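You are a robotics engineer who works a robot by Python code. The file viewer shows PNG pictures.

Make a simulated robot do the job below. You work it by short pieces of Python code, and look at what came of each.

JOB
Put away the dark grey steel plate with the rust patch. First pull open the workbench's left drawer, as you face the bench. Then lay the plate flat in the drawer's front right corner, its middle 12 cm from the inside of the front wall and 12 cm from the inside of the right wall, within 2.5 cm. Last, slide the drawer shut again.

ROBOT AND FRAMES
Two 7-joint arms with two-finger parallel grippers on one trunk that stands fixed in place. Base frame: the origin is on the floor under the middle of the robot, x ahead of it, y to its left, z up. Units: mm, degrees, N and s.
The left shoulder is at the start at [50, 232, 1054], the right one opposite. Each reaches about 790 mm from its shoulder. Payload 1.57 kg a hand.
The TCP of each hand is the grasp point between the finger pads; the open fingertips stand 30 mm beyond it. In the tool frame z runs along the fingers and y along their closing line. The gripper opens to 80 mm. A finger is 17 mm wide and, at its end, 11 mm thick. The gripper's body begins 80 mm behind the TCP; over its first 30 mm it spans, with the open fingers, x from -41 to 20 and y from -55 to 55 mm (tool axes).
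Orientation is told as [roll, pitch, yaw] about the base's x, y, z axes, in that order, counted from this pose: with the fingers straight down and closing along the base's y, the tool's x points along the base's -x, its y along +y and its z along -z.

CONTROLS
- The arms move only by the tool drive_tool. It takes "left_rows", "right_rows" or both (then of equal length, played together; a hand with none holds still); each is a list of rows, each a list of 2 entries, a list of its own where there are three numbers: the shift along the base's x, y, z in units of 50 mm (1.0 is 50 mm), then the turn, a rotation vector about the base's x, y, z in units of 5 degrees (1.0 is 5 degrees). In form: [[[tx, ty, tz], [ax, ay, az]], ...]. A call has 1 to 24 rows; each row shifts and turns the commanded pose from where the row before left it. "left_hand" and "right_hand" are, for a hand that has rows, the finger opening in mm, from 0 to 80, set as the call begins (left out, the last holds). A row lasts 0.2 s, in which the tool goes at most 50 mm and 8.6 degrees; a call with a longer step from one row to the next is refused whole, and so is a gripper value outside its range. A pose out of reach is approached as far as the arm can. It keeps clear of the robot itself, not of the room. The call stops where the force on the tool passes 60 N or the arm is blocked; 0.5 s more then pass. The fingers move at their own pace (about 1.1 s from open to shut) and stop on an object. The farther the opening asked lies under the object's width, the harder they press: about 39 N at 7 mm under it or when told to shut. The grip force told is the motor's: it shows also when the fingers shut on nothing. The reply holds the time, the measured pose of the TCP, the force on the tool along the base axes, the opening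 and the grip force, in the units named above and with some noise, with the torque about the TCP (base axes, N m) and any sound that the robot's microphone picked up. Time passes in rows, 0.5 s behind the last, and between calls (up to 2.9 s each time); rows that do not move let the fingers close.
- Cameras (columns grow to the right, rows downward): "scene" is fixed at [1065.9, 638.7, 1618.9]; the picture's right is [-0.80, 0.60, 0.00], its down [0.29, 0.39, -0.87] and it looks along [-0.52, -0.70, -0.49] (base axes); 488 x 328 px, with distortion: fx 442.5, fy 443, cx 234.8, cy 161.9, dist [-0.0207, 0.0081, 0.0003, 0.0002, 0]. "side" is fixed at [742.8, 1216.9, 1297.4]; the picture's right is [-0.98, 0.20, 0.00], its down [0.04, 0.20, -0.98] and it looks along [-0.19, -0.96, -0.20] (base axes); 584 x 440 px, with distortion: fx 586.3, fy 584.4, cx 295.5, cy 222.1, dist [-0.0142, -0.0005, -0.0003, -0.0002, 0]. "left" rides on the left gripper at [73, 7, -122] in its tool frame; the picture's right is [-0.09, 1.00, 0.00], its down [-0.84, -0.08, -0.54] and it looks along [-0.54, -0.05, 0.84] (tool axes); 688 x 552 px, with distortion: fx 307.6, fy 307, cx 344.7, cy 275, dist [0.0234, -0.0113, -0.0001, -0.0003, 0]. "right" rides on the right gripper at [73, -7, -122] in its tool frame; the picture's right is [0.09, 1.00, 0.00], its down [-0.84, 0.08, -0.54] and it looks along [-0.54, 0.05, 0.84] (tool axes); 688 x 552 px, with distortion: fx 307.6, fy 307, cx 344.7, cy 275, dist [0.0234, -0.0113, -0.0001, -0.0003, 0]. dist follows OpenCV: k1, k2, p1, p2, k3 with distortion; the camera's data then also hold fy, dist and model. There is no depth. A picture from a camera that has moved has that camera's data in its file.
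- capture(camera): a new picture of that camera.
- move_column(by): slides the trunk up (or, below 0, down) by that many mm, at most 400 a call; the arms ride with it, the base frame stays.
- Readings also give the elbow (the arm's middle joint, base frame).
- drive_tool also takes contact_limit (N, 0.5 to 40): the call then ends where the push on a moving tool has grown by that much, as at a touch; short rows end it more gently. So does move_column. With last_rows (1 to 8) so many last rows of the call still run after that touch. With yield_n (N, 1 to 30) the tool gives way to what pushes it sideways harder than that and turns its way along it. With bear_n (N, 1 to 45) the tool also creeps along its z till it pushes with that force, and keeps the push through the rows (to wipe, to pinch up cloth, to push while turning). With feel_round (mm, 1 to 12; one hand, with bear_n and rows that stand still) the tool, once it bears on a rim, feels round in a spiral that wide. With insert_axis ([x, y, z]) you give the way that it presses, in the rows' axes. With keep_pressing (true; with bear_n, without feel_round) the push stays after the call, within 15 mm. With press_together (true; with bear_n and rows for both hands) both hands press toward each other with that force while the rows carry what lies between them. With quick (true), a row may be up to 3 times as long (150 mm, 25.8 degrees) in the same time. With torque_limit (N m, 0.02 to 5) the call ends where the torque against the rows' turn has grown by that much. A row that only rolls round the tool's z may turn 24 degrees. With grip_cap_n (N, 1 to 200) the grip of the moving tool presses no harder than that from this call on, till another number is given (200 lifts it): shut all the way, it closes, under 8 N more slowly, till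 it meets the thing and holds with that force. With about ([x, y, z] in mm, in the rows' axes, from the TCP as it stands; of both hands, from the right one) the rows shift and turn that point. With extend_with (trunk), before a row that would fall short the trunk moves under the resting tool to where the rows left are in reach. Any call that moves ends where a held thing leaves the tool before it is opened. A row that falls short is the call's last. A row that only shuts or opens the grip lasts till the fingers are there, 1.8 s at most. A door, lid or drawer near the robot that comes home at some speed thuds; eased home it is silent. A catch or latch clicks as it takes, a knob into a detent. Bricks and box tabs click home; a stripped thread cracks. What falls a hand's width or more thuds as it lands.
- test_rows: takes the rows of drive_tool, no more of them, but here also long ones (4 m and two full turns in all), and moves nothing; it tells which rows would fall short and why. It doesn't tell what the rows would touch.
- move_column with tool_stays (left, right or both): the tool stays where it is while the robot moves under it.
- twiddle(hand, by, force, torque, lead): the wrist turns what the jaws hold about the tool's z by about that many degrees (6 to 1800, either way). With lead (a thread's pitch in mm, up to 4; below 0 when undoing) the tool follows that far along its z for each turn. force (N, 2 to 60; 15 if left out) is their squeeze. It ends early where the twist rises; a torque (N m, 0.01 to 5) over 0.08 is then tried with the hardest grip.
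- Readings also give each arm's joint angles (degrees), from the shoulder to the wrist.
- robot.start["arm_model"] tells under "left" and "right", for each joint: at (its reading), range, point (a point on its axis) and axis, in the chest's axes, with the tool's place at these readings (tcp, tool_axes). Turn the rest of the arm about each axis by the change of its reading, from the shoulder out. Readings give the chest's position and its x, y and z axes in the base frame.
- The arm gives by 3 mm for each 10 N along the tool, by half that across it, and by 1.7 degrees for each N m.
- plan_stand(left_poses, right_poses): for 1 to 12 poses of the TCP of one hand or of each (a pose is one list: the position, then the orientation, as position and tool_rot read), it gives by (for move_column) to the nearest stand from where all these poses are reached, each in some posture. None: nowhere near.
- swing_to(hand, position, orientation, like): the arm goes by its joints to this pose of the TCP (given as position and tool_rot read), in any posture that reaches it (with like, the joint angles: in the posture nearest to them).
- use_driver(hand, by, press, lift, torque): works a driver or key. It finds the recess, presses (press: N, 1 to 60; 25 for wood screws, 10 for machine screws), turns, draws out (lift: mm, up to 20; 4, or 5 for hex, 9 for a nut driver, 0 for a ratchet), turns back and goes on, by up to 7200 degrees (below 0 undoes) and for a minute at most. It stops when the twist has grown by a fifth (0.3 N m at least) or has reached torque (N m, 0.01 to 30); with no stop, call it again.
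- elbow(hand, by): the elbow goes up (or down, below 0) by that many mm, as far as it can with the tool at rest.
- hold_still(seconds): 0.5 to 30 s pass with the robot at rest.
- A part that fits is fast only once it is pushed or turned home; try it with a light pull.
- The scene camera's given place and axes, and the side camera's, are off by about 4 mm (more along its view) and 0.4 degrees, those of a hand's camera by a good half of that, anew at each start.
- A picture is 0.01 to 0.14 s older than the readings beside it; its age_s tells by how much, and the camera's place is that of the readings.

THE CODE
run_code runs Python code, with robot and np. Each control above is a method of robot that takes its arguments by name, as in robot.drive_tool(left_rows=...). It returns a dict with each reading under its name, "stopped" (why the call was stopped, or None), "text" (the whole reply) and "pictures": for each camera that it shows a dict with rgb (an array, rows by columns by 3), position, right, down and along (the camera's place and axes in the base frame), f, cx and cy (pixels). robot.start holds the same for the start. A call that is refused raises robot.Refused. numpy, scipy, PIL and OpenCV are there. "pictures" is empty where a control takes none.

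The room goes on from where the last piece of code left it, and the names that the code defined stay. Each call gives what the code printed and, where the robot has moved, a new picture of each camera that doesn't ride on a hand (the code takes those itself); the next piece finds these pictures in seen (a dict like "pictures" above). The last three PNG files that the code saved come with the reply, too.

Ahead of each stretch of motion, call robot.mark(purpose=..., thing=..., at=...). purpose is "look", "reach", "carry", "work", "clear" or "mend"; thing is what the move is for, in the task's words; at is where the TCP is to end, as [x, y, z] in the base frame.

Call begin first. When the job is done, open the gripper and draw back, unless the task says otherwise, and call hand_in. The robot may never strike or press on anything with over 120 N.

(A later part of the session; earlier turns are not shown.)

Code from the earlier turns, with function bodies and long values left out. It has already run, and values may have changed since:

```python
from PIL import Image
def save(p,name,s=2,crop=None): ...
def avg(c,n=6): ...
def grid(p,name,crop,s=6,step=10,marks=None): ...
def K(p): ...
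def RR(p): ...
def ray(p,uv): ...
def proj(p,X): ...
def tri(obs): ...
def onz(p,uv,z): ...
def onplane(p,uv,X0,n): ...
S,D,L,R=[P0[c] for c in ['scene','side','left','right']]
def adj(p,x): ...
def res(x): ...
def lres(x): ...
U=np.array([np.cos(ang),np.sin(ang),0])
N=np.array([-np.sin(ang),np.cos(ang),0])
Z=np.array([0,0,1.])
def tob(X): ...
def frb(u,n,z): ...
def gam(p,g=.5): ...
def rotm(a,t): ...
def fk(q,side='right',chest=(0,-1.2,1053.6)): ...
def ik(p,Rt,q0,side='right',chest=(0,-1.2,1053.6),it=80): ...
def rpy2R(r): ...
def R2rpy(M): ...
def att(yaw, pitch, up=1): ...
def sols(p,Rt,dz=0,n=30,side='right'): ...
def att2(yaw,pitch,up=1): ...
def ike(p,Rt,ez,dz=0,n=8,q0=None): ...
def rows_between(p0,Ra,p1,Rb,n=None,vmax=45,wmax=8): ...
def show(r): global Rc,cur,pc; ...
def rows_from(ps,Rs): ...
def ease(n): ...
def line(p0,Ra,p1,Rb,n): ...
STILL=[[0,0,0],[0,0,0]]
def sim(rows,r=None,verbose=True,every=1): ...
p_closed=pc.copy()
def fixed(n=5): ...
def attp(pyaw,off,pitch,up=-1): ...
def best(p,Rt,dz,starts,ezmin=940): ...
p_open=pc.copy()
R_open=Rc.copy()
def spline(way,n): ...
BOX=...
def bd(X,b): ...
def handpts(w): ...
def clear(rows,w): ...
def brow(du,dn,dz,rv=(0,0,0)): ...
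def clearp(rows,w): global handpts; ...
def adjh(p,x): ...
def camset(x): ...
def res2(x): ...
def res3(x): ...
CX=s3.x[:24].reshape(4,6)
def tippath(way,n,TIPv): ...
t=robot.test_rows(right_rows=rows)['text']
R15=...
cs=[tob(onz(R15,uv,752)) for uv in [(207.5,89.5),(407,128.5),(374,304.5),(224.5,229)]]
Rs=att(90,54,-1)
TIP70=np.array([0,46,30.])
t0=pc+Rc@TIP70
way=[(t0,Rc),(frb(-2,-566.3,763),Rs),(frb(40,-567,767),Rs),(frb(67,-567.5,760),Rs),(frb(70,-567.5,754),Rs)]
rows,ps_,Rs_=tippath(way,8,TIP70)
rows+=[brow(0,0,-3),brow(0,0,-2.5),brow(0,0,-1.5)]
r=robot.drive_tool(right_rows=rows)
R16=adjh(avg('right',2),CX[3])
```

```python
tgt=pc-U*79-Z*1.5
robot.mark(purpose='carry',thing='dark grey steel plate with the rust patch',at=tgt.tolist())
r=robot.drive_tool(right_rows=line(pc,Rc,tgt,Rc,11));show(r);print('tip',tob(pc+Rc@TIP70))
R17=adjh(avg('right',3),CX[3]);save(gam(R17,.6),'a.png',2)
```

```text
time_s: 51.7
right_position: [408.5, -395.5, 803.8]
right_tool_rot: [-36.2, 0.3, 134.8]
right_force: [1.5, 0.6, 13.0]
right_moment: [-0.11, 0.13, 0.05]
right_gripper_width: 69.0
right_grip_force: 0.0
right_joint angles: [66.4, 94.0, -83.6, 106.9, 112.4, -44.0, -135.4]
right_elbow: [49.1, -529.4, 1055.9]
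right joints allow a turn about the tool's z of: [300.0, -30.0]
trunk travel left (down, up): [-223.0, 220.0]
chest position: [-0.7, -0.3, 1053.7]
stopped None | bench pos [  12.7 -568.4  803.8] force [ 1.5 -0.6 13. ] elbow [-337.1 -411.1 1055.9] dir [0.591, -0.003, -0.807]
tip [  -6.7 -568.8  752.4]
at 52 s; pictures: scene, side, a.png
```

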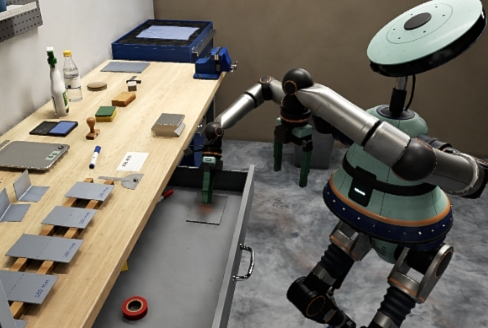

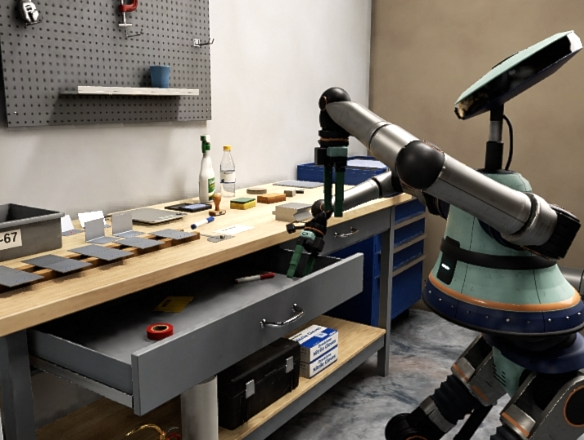

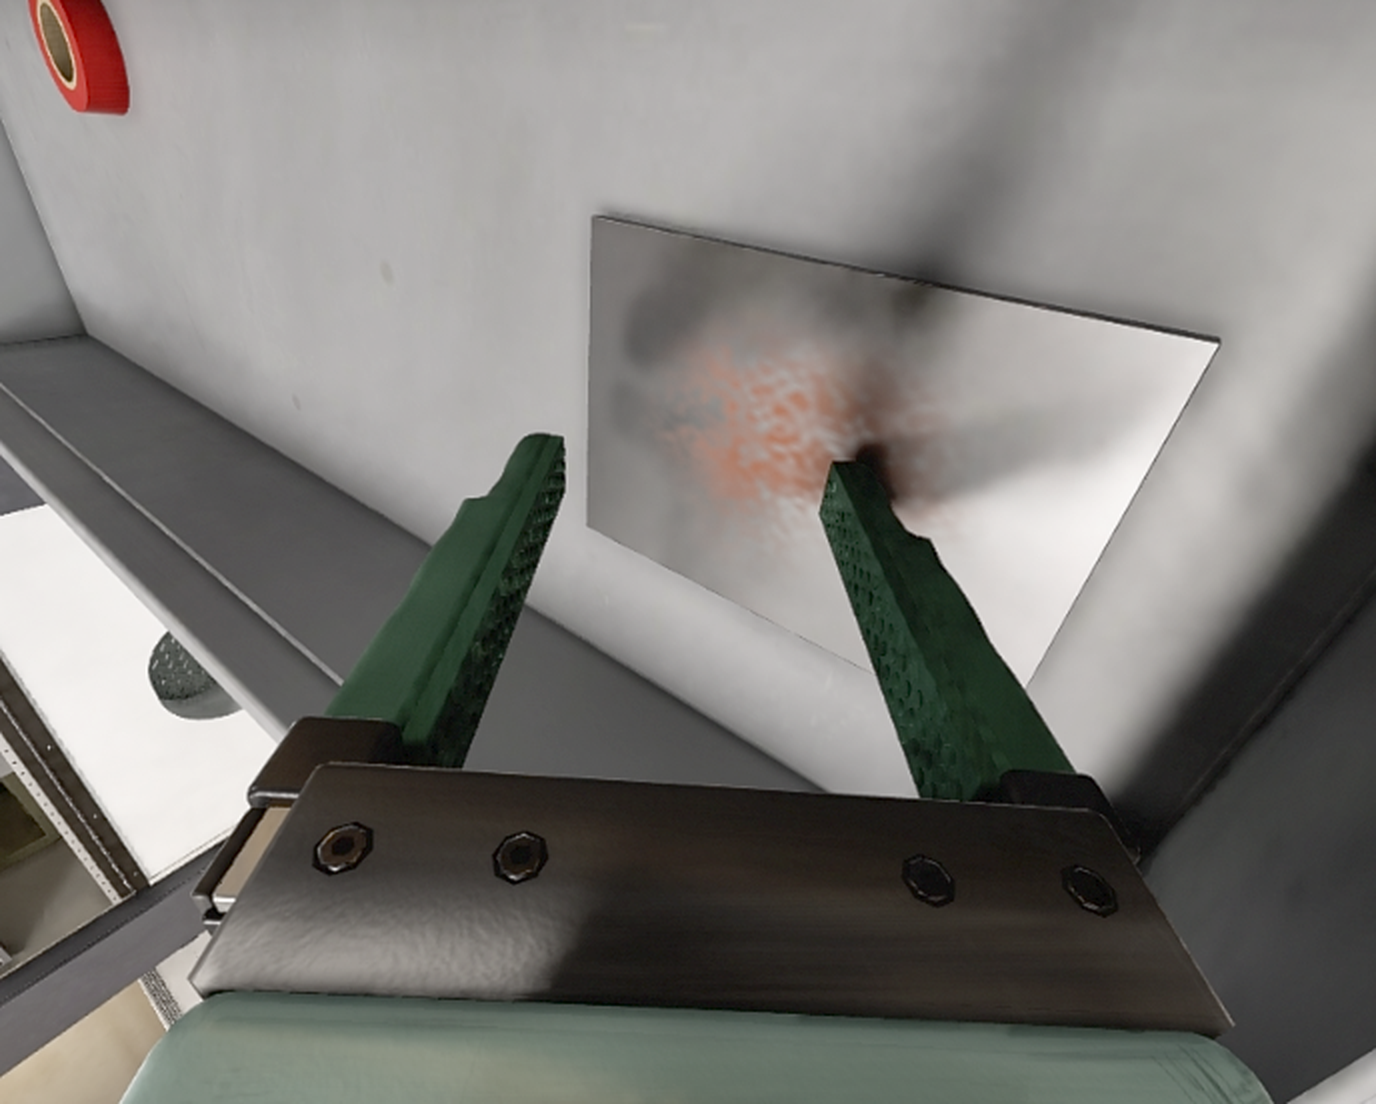

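```python
cs=[tob(onz(R17,uv,752)) for uv in [(295.5,108.3),(609,172),(293,262)]]
c=(cs[1]+cs[2])/2
fj=[tob(onz(R17,uv,746)) for uv in [(214,272),(263,301.5),(413,395)]];rj=[tob(onz(R17,uv,746)) for uv in [(585,410),(630,355),(680,292)]]
print(cs,c,fj,rj,'from front',np.mean(fj,0)[1]-c[1],'from right',c[0]-np.mean(rj,0)[0])
pcmd=pc+frb(-1.5,0,-7.5)
Rg=att2(30,28,-1);pg2=p_open.copy()
way=[(pcmd,Rs),(frb(14,-567,835),Rs),(frb(85,-520,925),att(72,44,-1)),(frb(175,-415,940),att(48,33,-1)),(frb(240,-347,890),att2(32,28,-1)),(pg2-Rg[:,2]*44,Rg)]
rows,ps_,Rs_=spline(way,18);sim(rows,every=2);clear(rows,70);clear(rows,32)
print(robot.test_rows(right_rows=rows+rows_between(way[-1][0],Rg,pg2,Rg,1)+rows_between(pg2,Rg,pg2-N*325,Rg,4))['text'])
```

```text
[array([  91.6, -625.6,  752. ]), array([ -64.9, -624.7,  752. ]), array([  92.8, -518.7,  752. ])] [  13.9 -571.7  752. ] [array([ 217.4, -449.7,  746. ]), array([ 138.5, -451. ,  746. ]), array([ -25. , -451.3,  746. ])] [array([-106.9, -513.7,  746. ]), array([-106.2, -553.6,  746. ]), array([-105.3, -587.8,  746. ])] from front 120.9829388196004 from right 120.01969580246706
max step 40.5 8.5
0 True [  68.   95.  -82.  108.  112.  -46. -134.] el [-338. -408. 1058.] wr [-112. -568.  986.] tcp [  12. -568.  817.]
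2 True [  71.   96.  -78.  110.  111.  -52. -128.] el [-342. -404. 1061.] wr [-107. -563. 1026.] tcp [  18. -565.  857.]
4 True [  74.   97.  -73.  120.  102.  -49. -105.] el [-344. -401. 1064.] wr [ -84. -519. 1066.] tcp [  54. -543.  909.]
6 True [ 75.  92. -70. 135.  73. -49. -63.] el [-327. -418. 1058.] wr [ -44. -445. 1076.] tcp [ 101. -505.  936.]
8 False [ 64.  68. -57. 144.  44. -78. -27.] el [-230. -473. 1008.] wr [  22. -356. 1072.] tcp [ 151. -445.  945.]
10 False [  45.   29.  -49.  144.    6. -115.  -29.] el [ -77. -430.  876.] wr [  79. -265. 1049.] tcp [ 192. -395.  943.]
12 True [  94.   22. -107.  139.   26. -115.   41.] el [   5. -463. 1068.] wr [ 108. -205. 1002.] tcp [ 223. -357.  916.]
14 True [  94.   12. -113.  129.   27. -115.   53.] el [  48. -436. 1066.] wr [ 141. -185.  965.] tcp [ 251. -344.  882.]
16 True [  89.    8. -117.  121.   24. -112.   54.] el [  66. -422. 1041.] wr [ 166. -180.  926.] tcp [ 272. -341.  842.]
17 True [  88.    6. -118.  118.   23. -111.   54.] el [  70. -417. 1033.] wr [ 173. -179.  913.] tcp [ 278. -340.  828.]
{'top': (26, 0, 'hand'), 'front': (-23, 10, 'arm'), 'side': (14, 10, 'arm'), 'floor': (10, 0, 'hand'), 'vblock': (124, 0, 'arm'), 'sheets': (224, 1, 'hand'), 'prot': (135, 0, 'hand')} ik ok False end q [  88.    6. -118.  118.   23. -111.   54.] elbow [  70. -417. 1033.]
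{'top': (26, 0, 'hand'), 'front': (-23, 10, 'arm'), 'side': (14, 10, 'arm'), 'floor': (21, 0, 'hand'), 'vblock': (124, 0, 'arm'), 'sheets': (224, 1, 'hand'), 'prot': (135, 0, 'hand')} ik ok False end q [  88.    6. -118.  118.   23. -111.   54.] elbow [  70. -417. 1033.]
right hand would fall short: row 9, 10, 11, 12, 13, 14, 15, 16, 17, 18 (row 9: joint 4 at its end (1 is at the shoulder); short by 28.0 mm and 5.0 degrees; another posture of the arm reaches the last pose; with extend_with the robot looks for a place from which the rows are in reach)
at 52 s; pictures: scene, side
```

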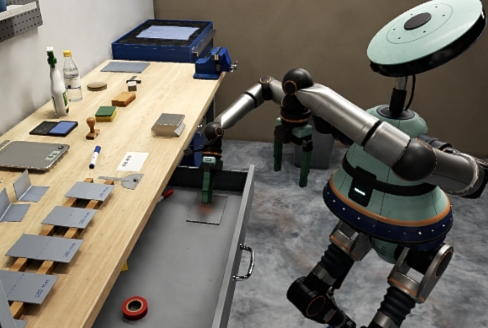

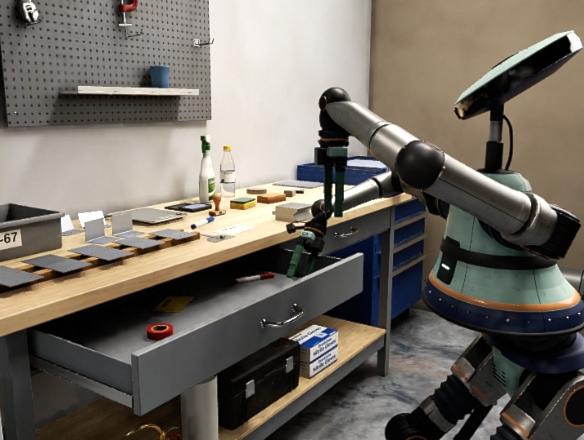

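```python
cands={}
for nm_,w2,w3,w4 in [('a',(90,-540,920,60,46),(190,-460,935,30,34),(255,-350,890,28,28)),('b',(110,-545,910,62,48),(215,-470,935,34,38),(265,-352,892,28,30)),('c',(90,-540,920,52,48),(170,-470,945,20,34),(250,-348,888,27,28))]:
    way=[(pcmd,Rs),(frb(16,-567,835),Rs),(frb(*w2[:3]),att(*w2[3:],-1)),(frb(*w3[:3]),att(*w3[3:],-1)),(frb(*w4[:3]),att2(*w4[3:],-1)),(pg2-Rg[:,2]*44,Rg)]
    rows,ps_,Rs_=spline(way,20);print(nm_);sim(rows,every=3);clear(rows,34);cands[nm_]=(rows,ps_,Rs_)
    print(robot.test_rows(right_rows=rows+rows_between(way[-1][0],Rg,pg2,Rg,1)+rows_between(pg2,Rg,pg2-N*325,Rg,3))['text'])
```

```text
max step 41.3 8.5
a
0 True [  68.   95.  -82.  108.  112.  -46. -134.] el [-338. -408. 1058.] wr [-111. -568.  987.] tcp [  13. -568.  817.]
3 True [  72.   95.  -76.  112.  108.  -52. -122.] el [-340. -405. 1061.] wr [ -98. -555. 1038.] tcp [  28. -563.  871.]
6 True [ 75.  92. -70. 126.  81. -52. -72.] el [-329. -416. 1058.] wr [ -53. -487. 1075.] tcp [  76. -546.  920.]
9 True [ 76.  71. -70. 137.  45. -79. -21.] el [-240. -472. 1033.] wr [  31. -389. 1072.] tcp [ 139. -508.  937.]
12 True [  77.   39.  -78.  135.   26. -113.    4.] el [ -78. -487. 1004.] wr [ 118. -284. 1050.] tcp [ 204. -440.  939.]
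15 True [  97.   13. -110.  128.   33. -115.   50.] el [  46. -436. 1081.] wr [ 154. -189.  988.] tcp [ 252. -353.  901.]
18 True [  90.    7. -117.  120.   26. -112.   54.] el [  70. -419. 1045.] wr [ 171. -179.  928.] tcp [ 275. -341.  843.]
19 True [  89.    6. -119.  118.   24. -110.   55.] el [  72. -416. 1037.] wr [ 173. -179.  913.] tcp [ 278. -340.  828.]
{'top': (26, 0, 'hand'), 'front': (33, 13, 'hand'), 'side': (28, 0, 'hand'), 'floor': (21, 0, 'hand'), 'vblock': (124, 0, 'arm'), 'sheets': (221, 6, 'hand'), 'prot': (134, 0, 'hand')} ik ok True end q [  89.    6. -119.  118.   24. -110.   55.] elbow [  72. -416. 1037.]
every row is in reach
max step 40.7 8.1
b
0 True [  68.   95.  -82.  108.  112.  -46. -134.] el [-338. -408. 1058.] wr [-112. -568.  986.] tcp [  12. -568.  817.]
3 True [  72.   95.  -76.  112.  108.  -52. -122.] el [-338. -408. 1060.] wr [ -96. -557. 1035.] tcp [  30. -564.  867.]
6 True [ 75.  87. -71. 123.  79. -54. -71.] el [-310. -433. 1051.] wr [ -32. -494. 1068.] tcp [  95. -550.  910.]
9 True [ 78.  65. -71. 130.  49. -79. -25.] el [-210. -483. 1031.] wr [  61. -404. 1077.] tcp [ 170. -513.  935.]
12 True [  79.   37.  -78.  129.   30. -108.    3.] el [ -67. -486. 1012.] wr [ 140. -295. 1058.] tcp [ 231. -441.  938.]
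15 True [  92.   14. -104.  126.   30. -115.   44.] el [  41. -442. 1056.] wr [ 166. -193.  994.] tcp [ 264. -354.  901.]
18 True [  86.    9. -113.  119.   22. -113.   50.] el [  62. -424. 1025.] wr [ 174. -179.  929.] tcp [ 277. -341.  843.]
19 True [  85.    8. -115.  118.   20. -112.   50.] el [  63. -422. 1017.] wr [ 173. -179.  913.] tcp [ 278. -340.  828.]
{'top': (26, 0, 'hand'), 'front': (32, 13, 'hand'), 'side': (28, 0, 'hand'), 'floor': (21, 0, 'hand'), 'vblock': (124, 0, 'arm'), 'sheets': (217, 6, 'hand'), 'prot': (134, 1, 'hand')} ik ok True end q [  85.    8. -115.  118.   20. -112.   50.] elbow [  63. -422. 1017.]
every row is in reach
max step 45.1 10.3
c
0 True [  68.   95.  -82.  108.  112.  -47. -134.] el [-338. -408. 1058.] wr [-111. -568.  989.] tcp [  13. -568.  819.]
3 True [  72.   95.  -76.  113.  107.  -52. -119.] el [-340. -405. 1061.] wr [ -96. -553. 1040.] tcp [  29. -563.  872.]
6 True [ 75.  91. -70. 127.  77. -56. -66.] el [-325. -420. 1057.] wr [ -47. -482. 1075.] tcp [  72. -548.  916.]
9 True [ 78.  69. -70. 137.  47. -88. -15.] el [-229. -477. 1035.] wr [  37. -386. 1082.] tcp [ 124. -516.  942.]
12 True [  90.   40.  -88.  134.   37. -115.   16.] el [ -81. -491. 1054.] wr [ 120. -288. 1062.] tcp [ 182. -454.  950.]
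15 True [ 100.   12. -111.  129.   38. -115.   53.] el [  46. -434. 1097.] wr [ 149. -188.  995.] tcp [ 241. -355.  905.]
18 True [  93.    5. -119.  120.   29. -110.   57.] el [  74. -415. 1059.] wr [ 170. -179.  929.] tcp [ 273. -341.  844.]
19 True [  91.    4. -121.  118.   27. -109.   58.] el [  78. -411. 1049.] wr [ 173. -179.  913.] tcp [ 278. -340.  828.]
{'top': (26, 0, 'hand'), 'front': (36, 14, 'hand'), 'side': (29, 0, 'hand'), 'floor': (22, 0, 'hand'), 'vblock': (124, 0, 'arm'), 'sheets': (218, 6, 'hand'), 'prot': (134, 0, 'hand')} ik ok True end q [  91.    4. -121.  118.   27. -109.   58.] elbow [  78. -411. 1049.]
every row is in reach
at 52 s; pictures: scene, side
```

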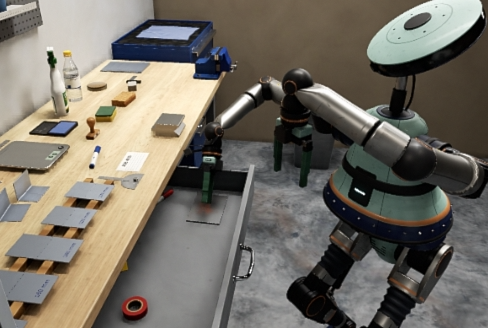

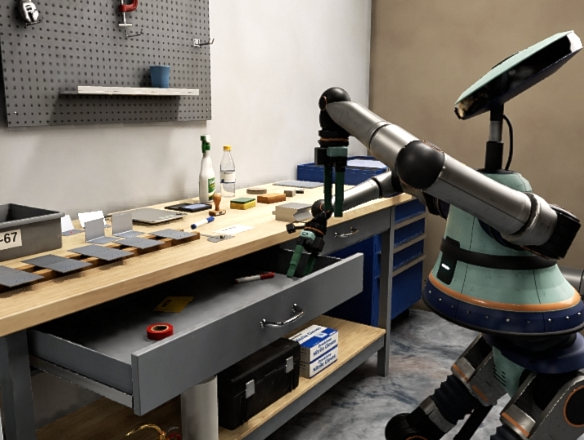

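```python
rows,ps_,Rs_=cands['a']
robot.mark(purpose='clear',thing='dark grey steel plate with the rust patch',at=ps_[2].tolist())
r=robot.drive_tool(right_rows=rows[:2]);show(r)
R18=adjh(avg('right',3),CX[3]);save(gam(R18,.6),'a.png',2)
way=[(pc,Rc),(frb(90,-540,920),att(60,46,-1)),(frb(190,-460,937),att(29,34,-1)),(frb(255,-349,890),att2(28,28,-1)),(pg2-Rg[:,2]*44,Rg)]
rows,ps_,Rs_=spline(way,20);o=sim(rows,verbose=False);clear(rows,34)
t=robot.test_rows(right_rows=rows+rows_between(way[-1][0],Rg,pg2,Rg,1)+rows_between(pg2,Rg,pg2-N*325,Rg,3))['text'];print(t,min(a[2][2] for a in o))
if 'every row' in t and min(a[2][2] for a in o)>980:
    robot.mark(purpose='reach',thing="left drawer's handle",at=pg2.tolist())
    r=robot.drive_tool(right_rows=rows,right_hand=34);show(r)
    R19=adjh(avg('right',2),CX[3])
    grid(gam(R19,.7),'b.png',(150,0,550,400),2.5,20,proj(R19,[frb(248,-743.8+319,795),frb(377,-745+319,795)]))
    S19,D19=fixed(4);grid(gam(S19,.7),'c.png',(150,150,270,250),10,5)
```

```text
time_s: 52.4
right_position: [406.4, -393.2, 830.5]
right_tool_rot: [-35.7, -0.1, 134.9]
right_force: [0.4, -0.1, -0.3]
right_moment: [0.03, -0.03, -0.02]
right_gripper_width: 70.2
right_grip_force: 0.1
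right_joint angles: [68.2, 95.1, -80.1, 108.6, 111.5, -49.1, -131.8]
right_elbow: [43.2, -528.2, 1058.4]
right joints allow a turn about the tool's z of: [300.0, -40.0]
trunk travel left (down, up): [-223.0, 220.0]
chest position: [-0.6, -0.9, 1054.9]
stopped None | bench pos [  12.8 -565.3  830.5] force [ 0.2 -0.4 -0.3] elbow [-340.5 -406.1 1058.4] dir [0.584, 0.004, -0.812]
max step 40.3 7.8
{'top': (39, 0, 'hand'), 'front': (28, 13, 'hand'), 'side': (47, 0, 'hand'), 'floor': (47, 0, 'hand'), 'vblock': (134, 0, 'arm'), 'sheets': (219, 4, 'hand'), 'prot': (137, 0, 'hand')} ik ok True end q [  87.    6. -119.  117.   23. -110.   55.] elbow [  71. -417. 1032.]
every row is in reach 1000.6994596648867
time_s: 56.9
right_position: [438.5, -46.4, 821.7]
right_tool_rot: [-65.6, -13.6, 71.5]
right_force: [0.7, 0.4, 0.2]
right_moment: [-0.01, 0.0, 0.05]
right_gripper_width: 34.0
right_grip_force: 0.2
right_joint angles: [91.6, 3.0, -123.3, 116.7, 27.4, -107.6, 60.5]
right_elbow: [345.9, -230.5, 1050.9]
right joints allow a turn about the tool's z of: [180.0, -130.0]
trunk travel left (down, up): [-223.0, 220.0]
chest position: [-0.4, 0.5, 1055.9]
stopped None | bench pos [ 279.3 -341.2  821.7] force [ 0.8 -0.2  0.2] elbow [  84.1 -407.1 1050.9] dir [0.498, -0.769, -0.402]
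at 57 s; pictures: scene, side, a.png, b.png, c.png
```

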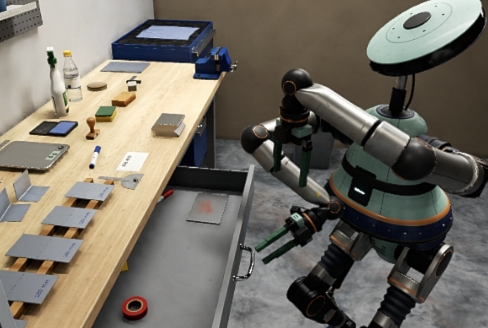

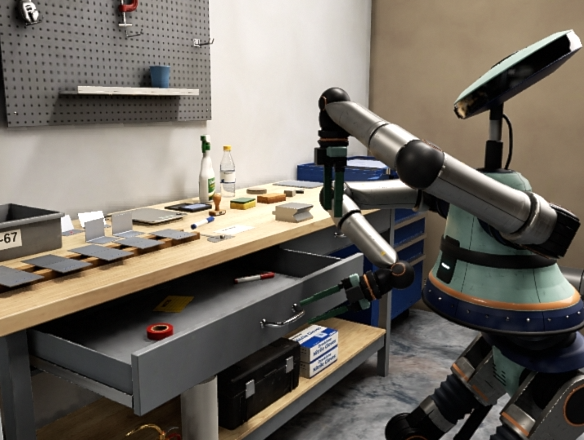

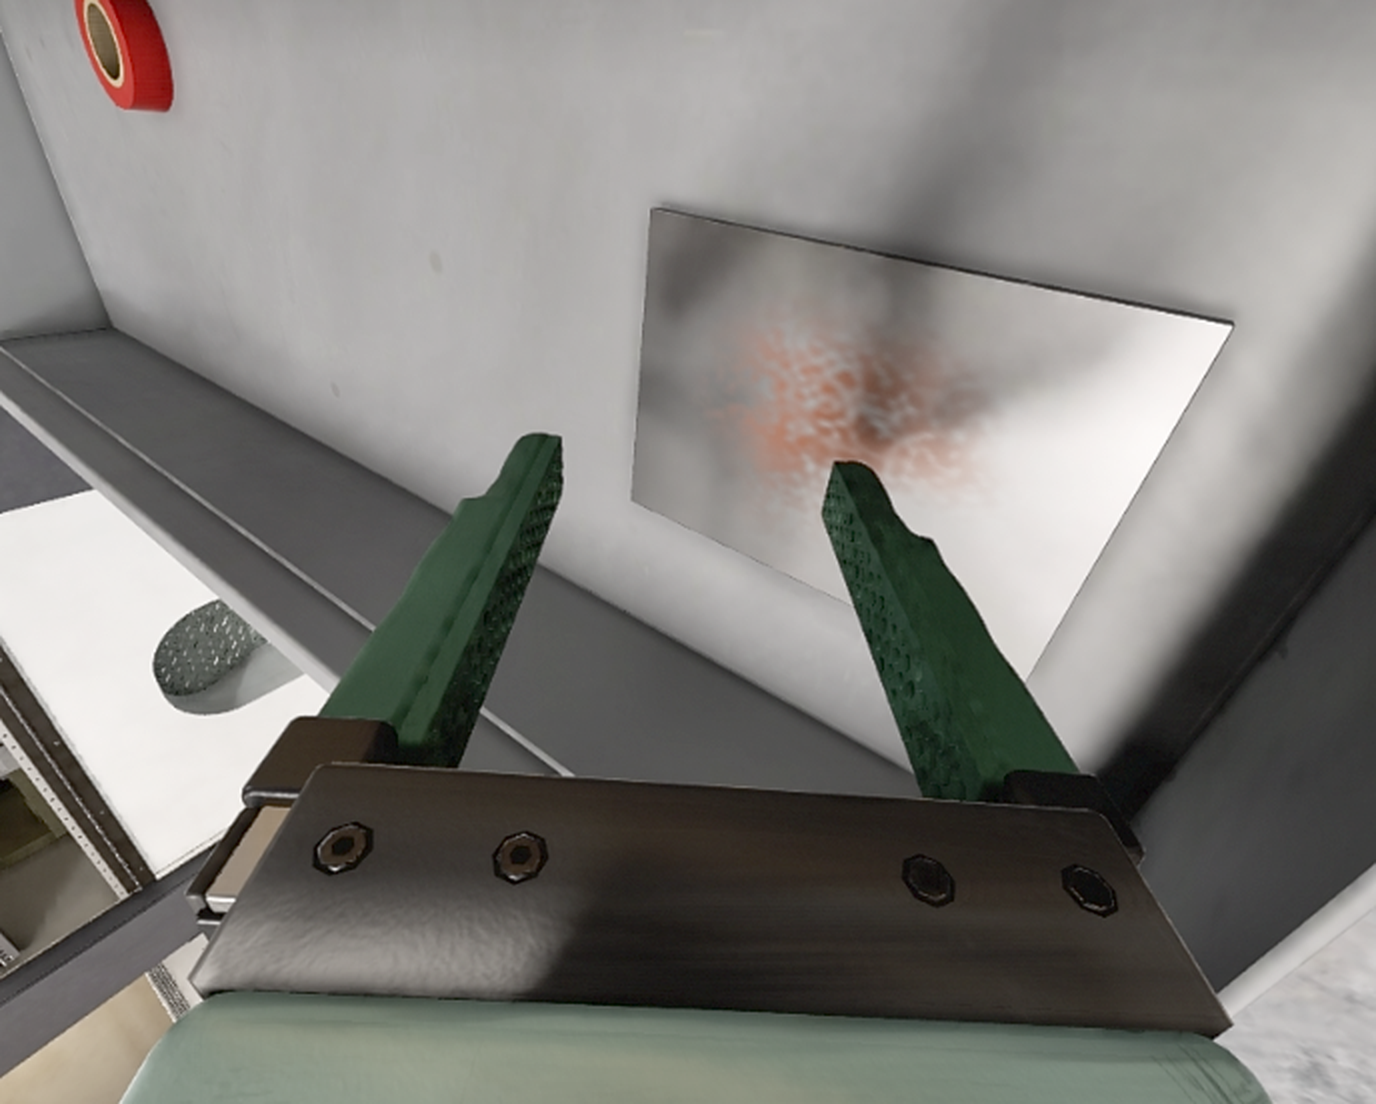

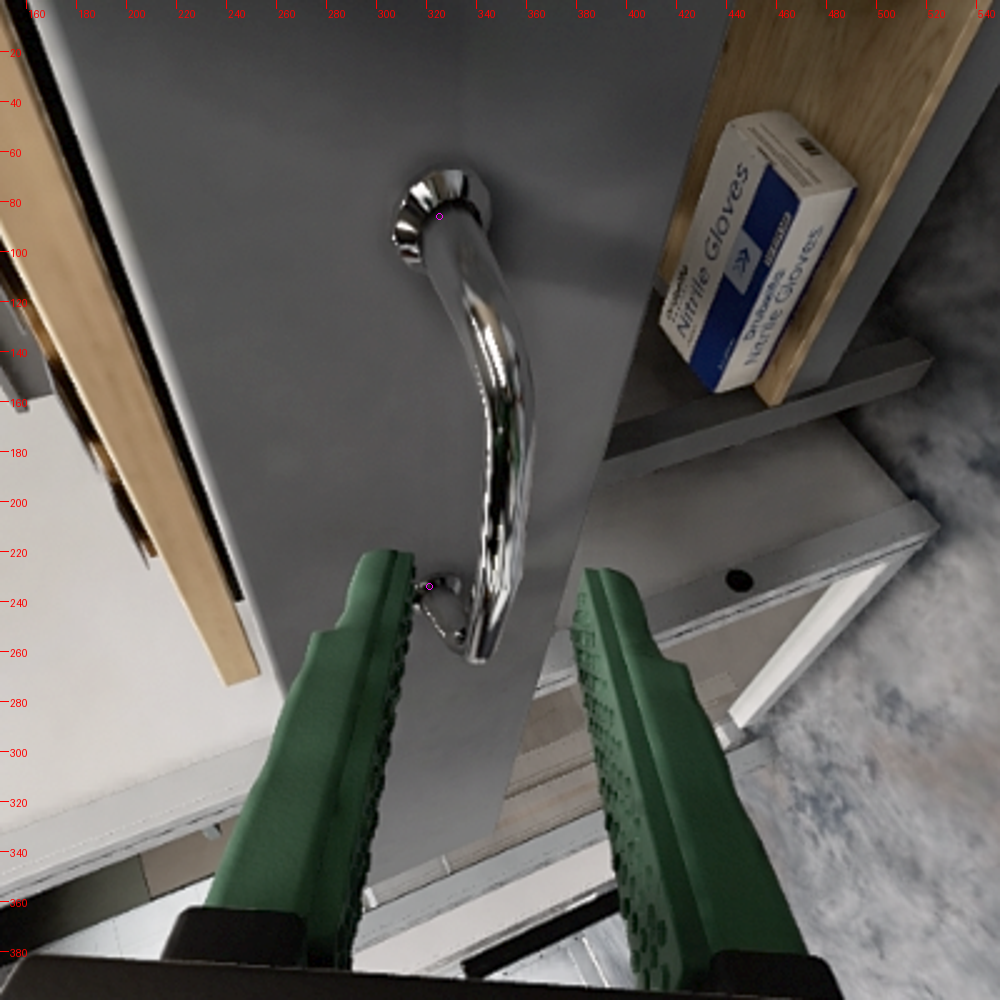

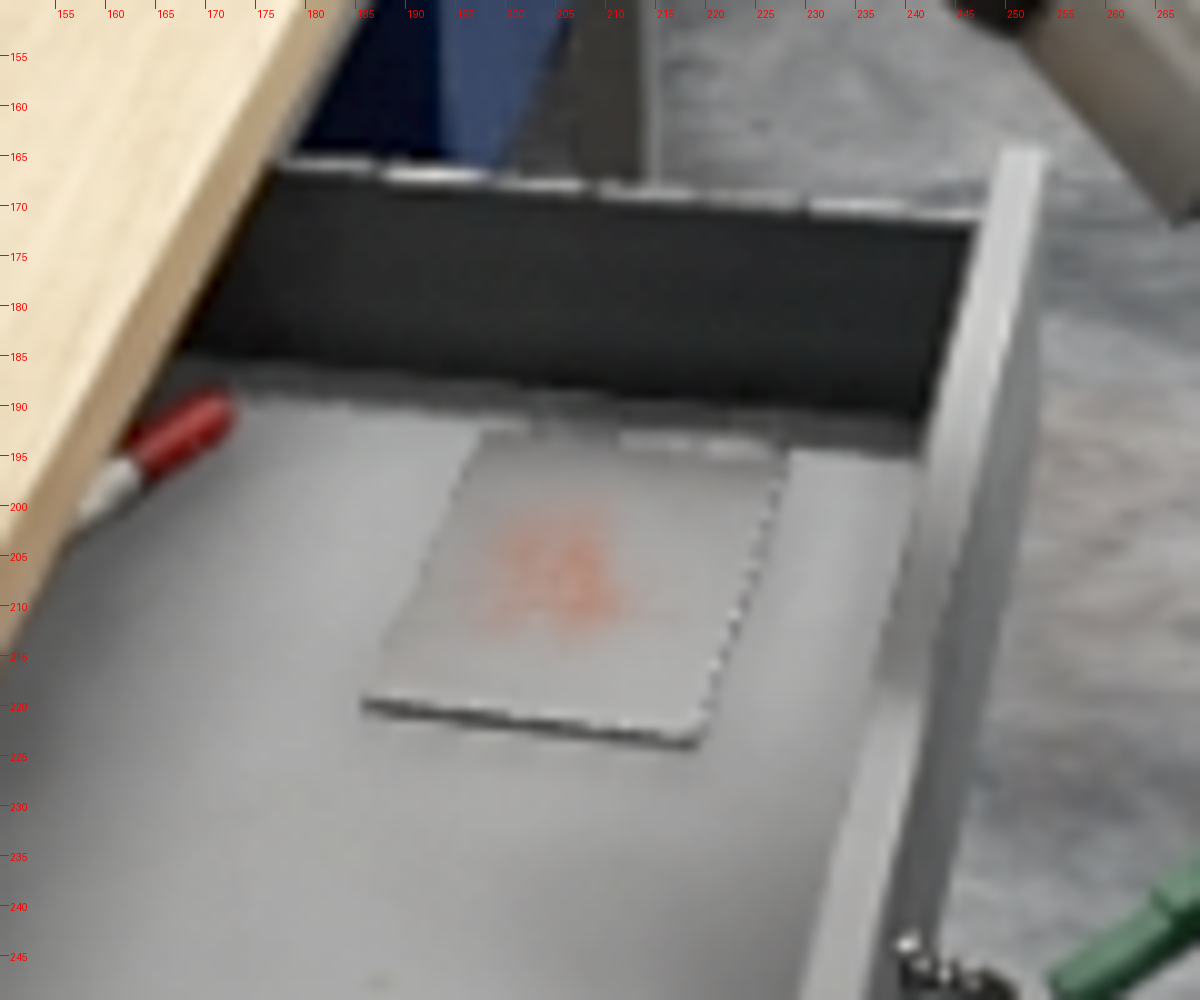

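```python
c=(tob(onz(R18,(616,162.5),752))+tob(onz(R18,(316,250),752)))/2
fj=np.mean([tob(onz(R18,uv,746)) for uv in [(225,257),(271,282.5),(454,386)]],0);rj=np.mean([tob(onz(R18,uv,746)) for uv in [(575,398),(640,318)]],0)
print('hand cam',c,fj[1]-c[1],c[0]-rj[0])
c2=np.mean([tob(onz(S19,uv,752)) for uv in [(197.7,191.3),(228.7,193.8),(219.5,223),(185.3,219.2)]],0);print('scene cam',c2,tob(onz(S19,(220,189.5),746)))
if abs(fj[1]-c[1]-120)<10 and abs(c[0]-rj[0]-120)<10:
    robot.mark(purpose='reach',thing="left drawer's handle",at=pg2.tolist())
    r=robot.drive_tool(right_rows=line(pc,Rc,pg2,R_open,4),right_hand=26);show(r)
    if r['stopped'] is None and np.linalg.norm(r['right_force'])<4:
        r=robot.drive_tool(right_rows=[STILL],right_hand=0);show(r)
        if 8<r['right_gripper_width']<14:
            robot.mark(purpose='work',thing="workbench's left drawer",at=p_closed.tolist())
            rows=line(pc,Rc,p_closed+N*12,Rc,20);o=sim(rows,every=5)
            if min(a[2][2] for a in o)>960:
                r=robot.drive_tool(right_rows=rows,yield_n=10);show(r);print('left to go',tob(pc-p_closed))
```

```text
hand cam [  13.8 -569.7  752. ] 120.18823203772553 121.20961537837363
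scene cam [  13.1 -565.8  752. ] [-102.7 -545.7  746. ]
time_s: 58.3
right_position: [476.5, -56.2, 802.9]
right_tool_rot: [-65.3, -12.8, 71.9]
right_force: [-0.7, 0.8, 0.2]
right_moment: [-0.02, 0.01, -0.01]
right_gripper_width: 26.1
right_grip_force: 0.0
right_joint angles: [91.0, 5.5, -125.7, 110.4, 24.4, -99.5, 57.5]
right_elbow: [344.3, -244.4, 1049.2]
right joints allow a turn about the tool's z of: [190.0, -250.0]
trunk travel left (down, up): [-223.0, 220.0]
chest position: [-0.3, 0.5, 1055.9]
stopped None | bench pos [ 299.5 -374.9  802.9] force [0.1 1.1 0.2] elbow [  73.2 -415.8 1049.2] dir [0.498, -0.765, -0.407]
time_s: 59.1
right_position: [476.3, -55.9, 802.7]
right_tool_rot: [-65.2, -12.5, 71.9]
right_force: [0.3, 0.8, -0.1]
right_mean force: [0.15, 0.22, 0.1]
right_moment: [-0.14, 0.11, 0.1]
right_gripper_width: 11.2
right_grip_force: 39.1
right_joint angles: [91.1, 5.5, -125.8, 110.4, 24.5, -99.4, 57.2]
right_elbow: [344.3, -244.4, 1049.2]
right joints allow a turn about the tool's z of: [190.0, -250.0]
trunk travel left (down, up): [-223.0, 220.0]
chest position: [-0.3, 0.5, 1055.9]
stopped None | bench pos [ 299.6 -374.5  802.7] force [ 0.8  0.4 -0.1] elbow [  73.2 -415.8 1049.2] dir [0.496, -0.765, -0.41]
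0 True [  91.    6. -126.  110.   24.  -98.   57.] el [  70. -419. 1052.] wr [ 195. -220.  888.] tcp [ 300. -381.  803.]
5 True [  95.   15. -130.  108.   20.  -87.   55.] el [  36. -445. 1066.] wr [ 195. -289.  888.] tcp [ 300. -449.  803.]
10 True [  97.   23. -134.   98.   16.  -70.   51.] el [  -4. -467. 1076.] wr [ 195. -387.  888.] tcp [ 300. -548.  803.]
15 True [  97.   27. -136.   84.   15.  -53.   48.] el [ -23. -475. 1072.] wr [ 196. -478.  888.] tcp [ 300. -639.  802.]
19 True [  95.   27. -136.   75.   15.  -45.   47.] el [ -23. -476. 1066.] wr [ 196. -520.  888.] tcp [ 300. -681.  802.]
time_s: 63.6
right_position: [695.0, -273.9, 802.6]
right_tool_rot: [-64.9, -12.4, 72.4]
right_force: [2.8, 1.7, 0.6]
right_moment: [-0.1, 0.31, 0.4]
right_gripper_width: 11.3
right_grip_force: 38.9
right_joint angles: [93.1, 29.5, -131.1, 74.3, 14.3, -44.5, 42.2]
right_elbow: [314.9, -363.4, 1059.2]
right joints allow a turn about the tool's z of: [230.0, -220.0]
trunk travel left (down, up): [-223.0, 220.0]
chest position: [1.3, 0.4, 1056.4]
stopped None | bench pos [ 301.9 -683.3  802.6] force [ 3.2 -0.8  0.6] elbow [ -31.4 -479.8 1059.2] dir [0.502, -0.759, -0.414]
left to go [ 1.6 10.1  0.1]
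at 64 s; pictures: scene, side
```

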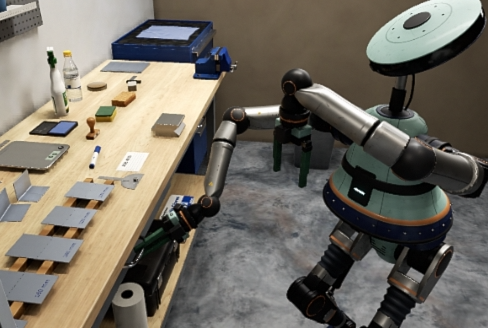

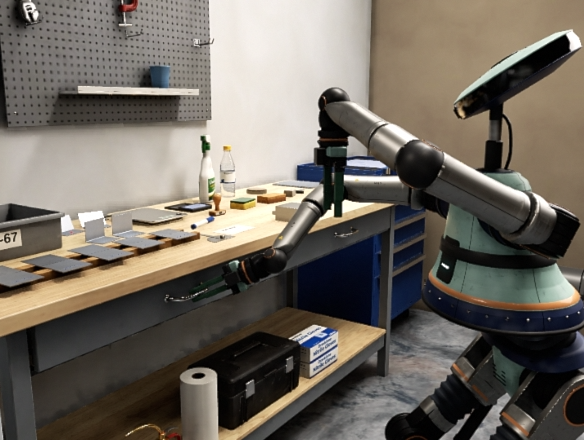

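```python
robot.mark(purpose='work',thing="workbench's left drawer",at=p_closed.tolist())
r=robot.drive_tool(right_rows=[brow(0,-4,0),brow(0,-3,0)]+[brow(0,-2,0)]*7,contact_limit=10);show(r);print('left to go',tob(pc-p_closed))
```

```text
time_s: 65.8
right_position: [702.1, -281.8, 803.5]
right_tool_rot: [-65.0, -12.4, 72.4]
right_force: [-2.2, 3.4, -0.1]
right_moment: [-0.06, 0.04, 0.05]
right_gripper_width: 11.3
right_grip_force: 39.2
right_joint angles: [88.8, 31.9, -123.0, 71.9, 13.4, -43.7, 35.3]
right_elbow: [310.9, -371.9, 1039.4]
right joints allow a turn about the tool's z of: [240.0, -220.0]
trunk travel left (down, up): [-223.0, 220.0]
chest position: [1.0, -1.0, 1053.8]
heard: click
stopped in row 9 (right hand): the force on the tool changed by as much as was asked; the commanded pose now lies on the row's line, as far along as the tool got
stopped stopped in row 9 (right hand): the force on the tool changed by as much as was asked; the commanded pose now lies on the row's line, as far along as the tool got | bench pos [ 301.4 -693.9  803.5] force [ 0.8  4.  -0.1] elbow [ -40.2 -483.1 1039.4] dir [0.502, -0.76, -0.413]
left to go [ 1.1 -0.6  1. ]
at 66 s; pictures: scene, side
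```

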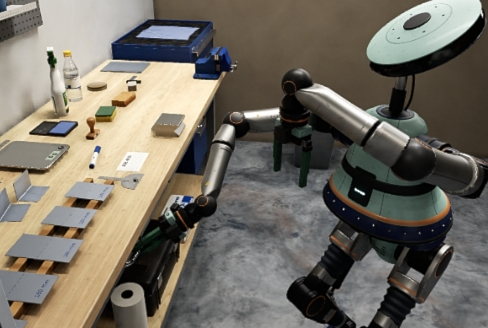

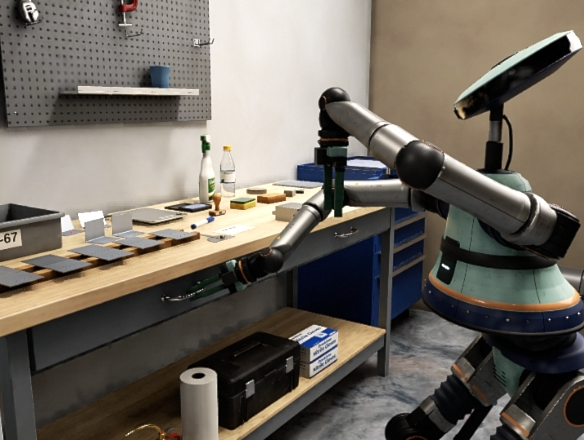

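```python
pend=pc-Rc[:,2]*150+N*25
robot.mark(purpose='clear',thing="left drawer's handle",at=pend.tolist())
r=robot.drive_tool(right_rows=[STILL],right_hand=30)
pc=np.array(r['right_position']);rows=line(pc,Rc,pend,Rc,9)
r=robot.drive_tool(right_rows=rows[:5]);show(r)
if r['stopped'] is None:
    r=robot.drive_tool(right_rows=rows[5:],right_hand=80);show(r)
Se,De=fixed(5)
def cmp(a,b): return np.hstack([a['rgb'],b['rgb'],np.clip(np.abs(a['rgb'].astype(int)-b['rgb'])*3,0,255).astype(np.uint8)])
Image.fromarray(cmp(S,Se)).save('a.png');Image.fromarray(cmp(D,De)).save('b.png')
grid(De,'c.png',(0,180,300,400),5)
```

```text
time_s: 68.2
right_position: [614.5, -256.9, 838.6]
right_tool_rot: [-65.2, -12.8, 71.8]
right_force: [-0.1, 0.1, 0.5]
right_moment: [0.01, 0.05, 0.0]
right_gripper_width: 30.2
right_grip_force: 0.2
right_joint angles: [94.9, 41.7, -122.8, 100.8, 11.6, -62.4, 36.2]
right_elbow: [280.1, -414.5, 1067.0]
right joints allow a turn about the tool's z of: [230.0, -220.0]
trunk travel left (down, up): [-223.0, 220.0]
chest position: [-0.3, -0.4, 1057.0]
stopped None | bench pos [ 256.6 -614.6  838.6] force [-0.   0.1  0.5] elbow [ -92.  -491.7 1067. ] dir [0.497, -0.765, -0.409]
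time_s: 69.3
right_position: [550.1, -235.9, 865.6]
right_tool_rot: [-65.2, -12.8, 71.9]
right_force: [0.1, 0.3, 0.3]
right_moment: [0.01, 0.03, 0.05]
right_gripper_width: 79.8
right_grip_force: 0.1
right_joint angles: [99.9, 45.6, -123.5, 118.3, 13.2, -74.8, 36.6]
right_elbow: [268.4, -430.4, 1079.4]
right joints allow a turn about the tool's z of: [230.0, -220.0]
trunk travel left (down, up): [-223.0, 220.0]
chest position: [-1.1, 1.5, 1054.1]
stopped None | bench pos [ 225.6 -554.4  865.6] force [0.3 0.1 0.3] elbow [-111.5 -494.8 1079.4] dir [0.498, -0.764, -0.409]
at 69 s; pictures: scene, side, a.png, b.png, c.png
```

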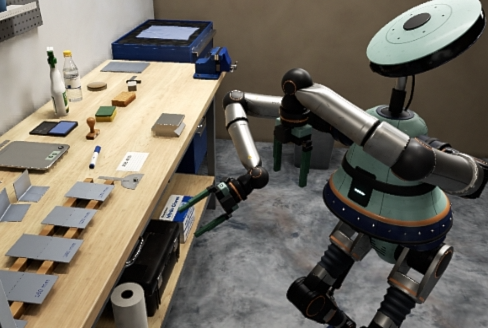

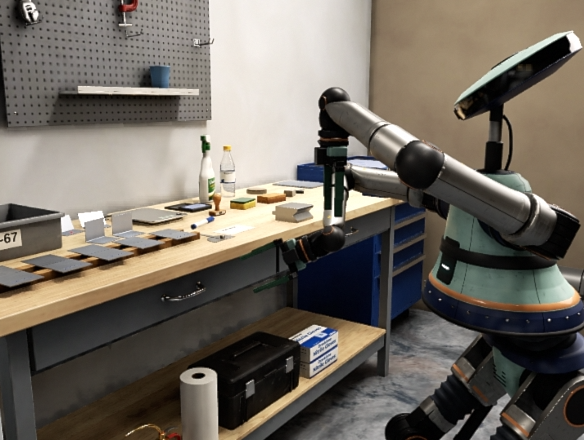

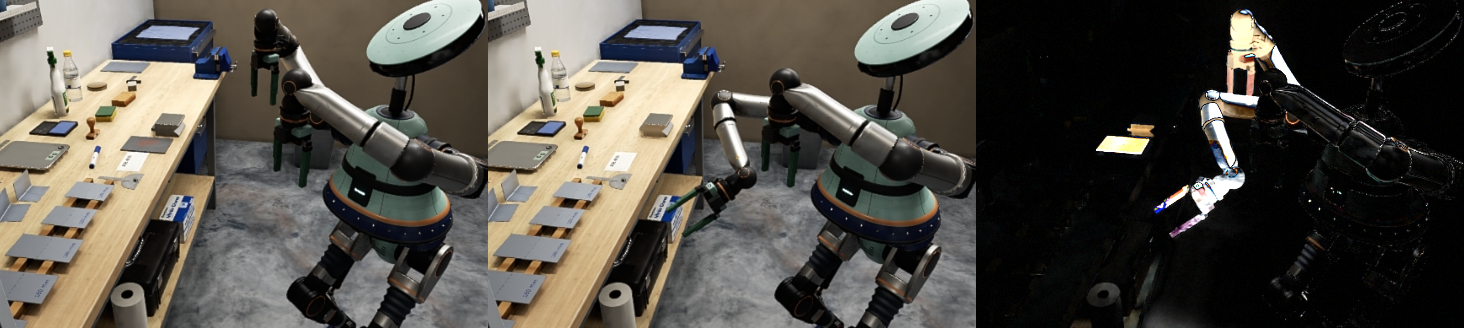

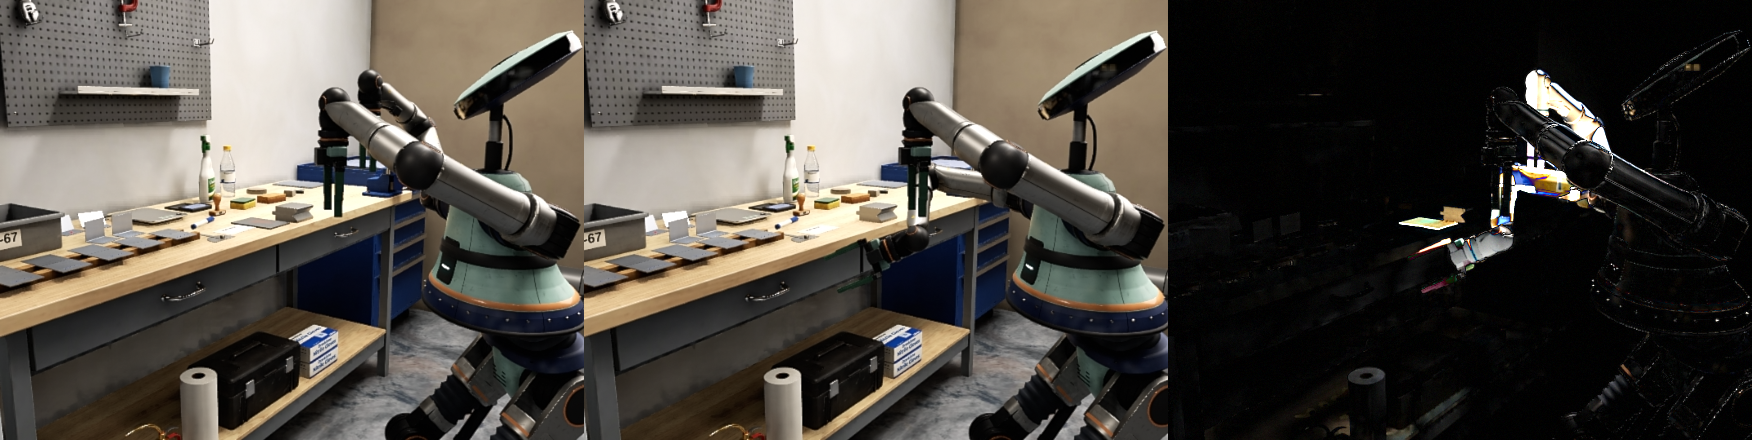

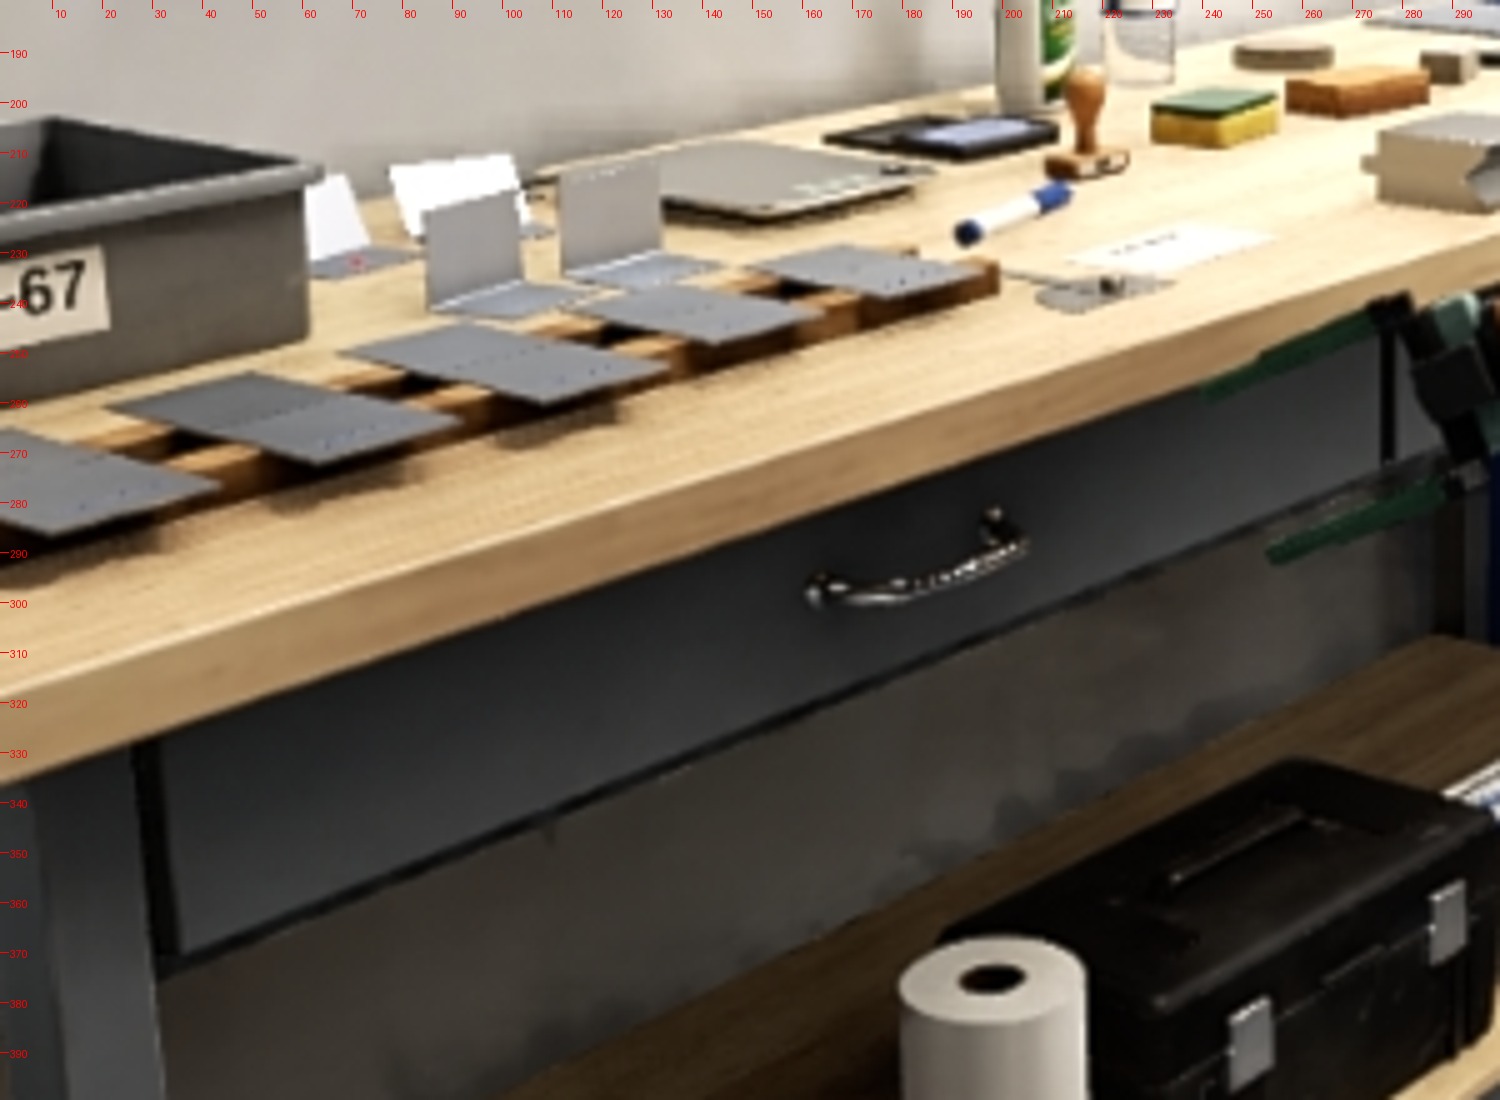

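Request:
hand_in()

```text
Handed in.
```

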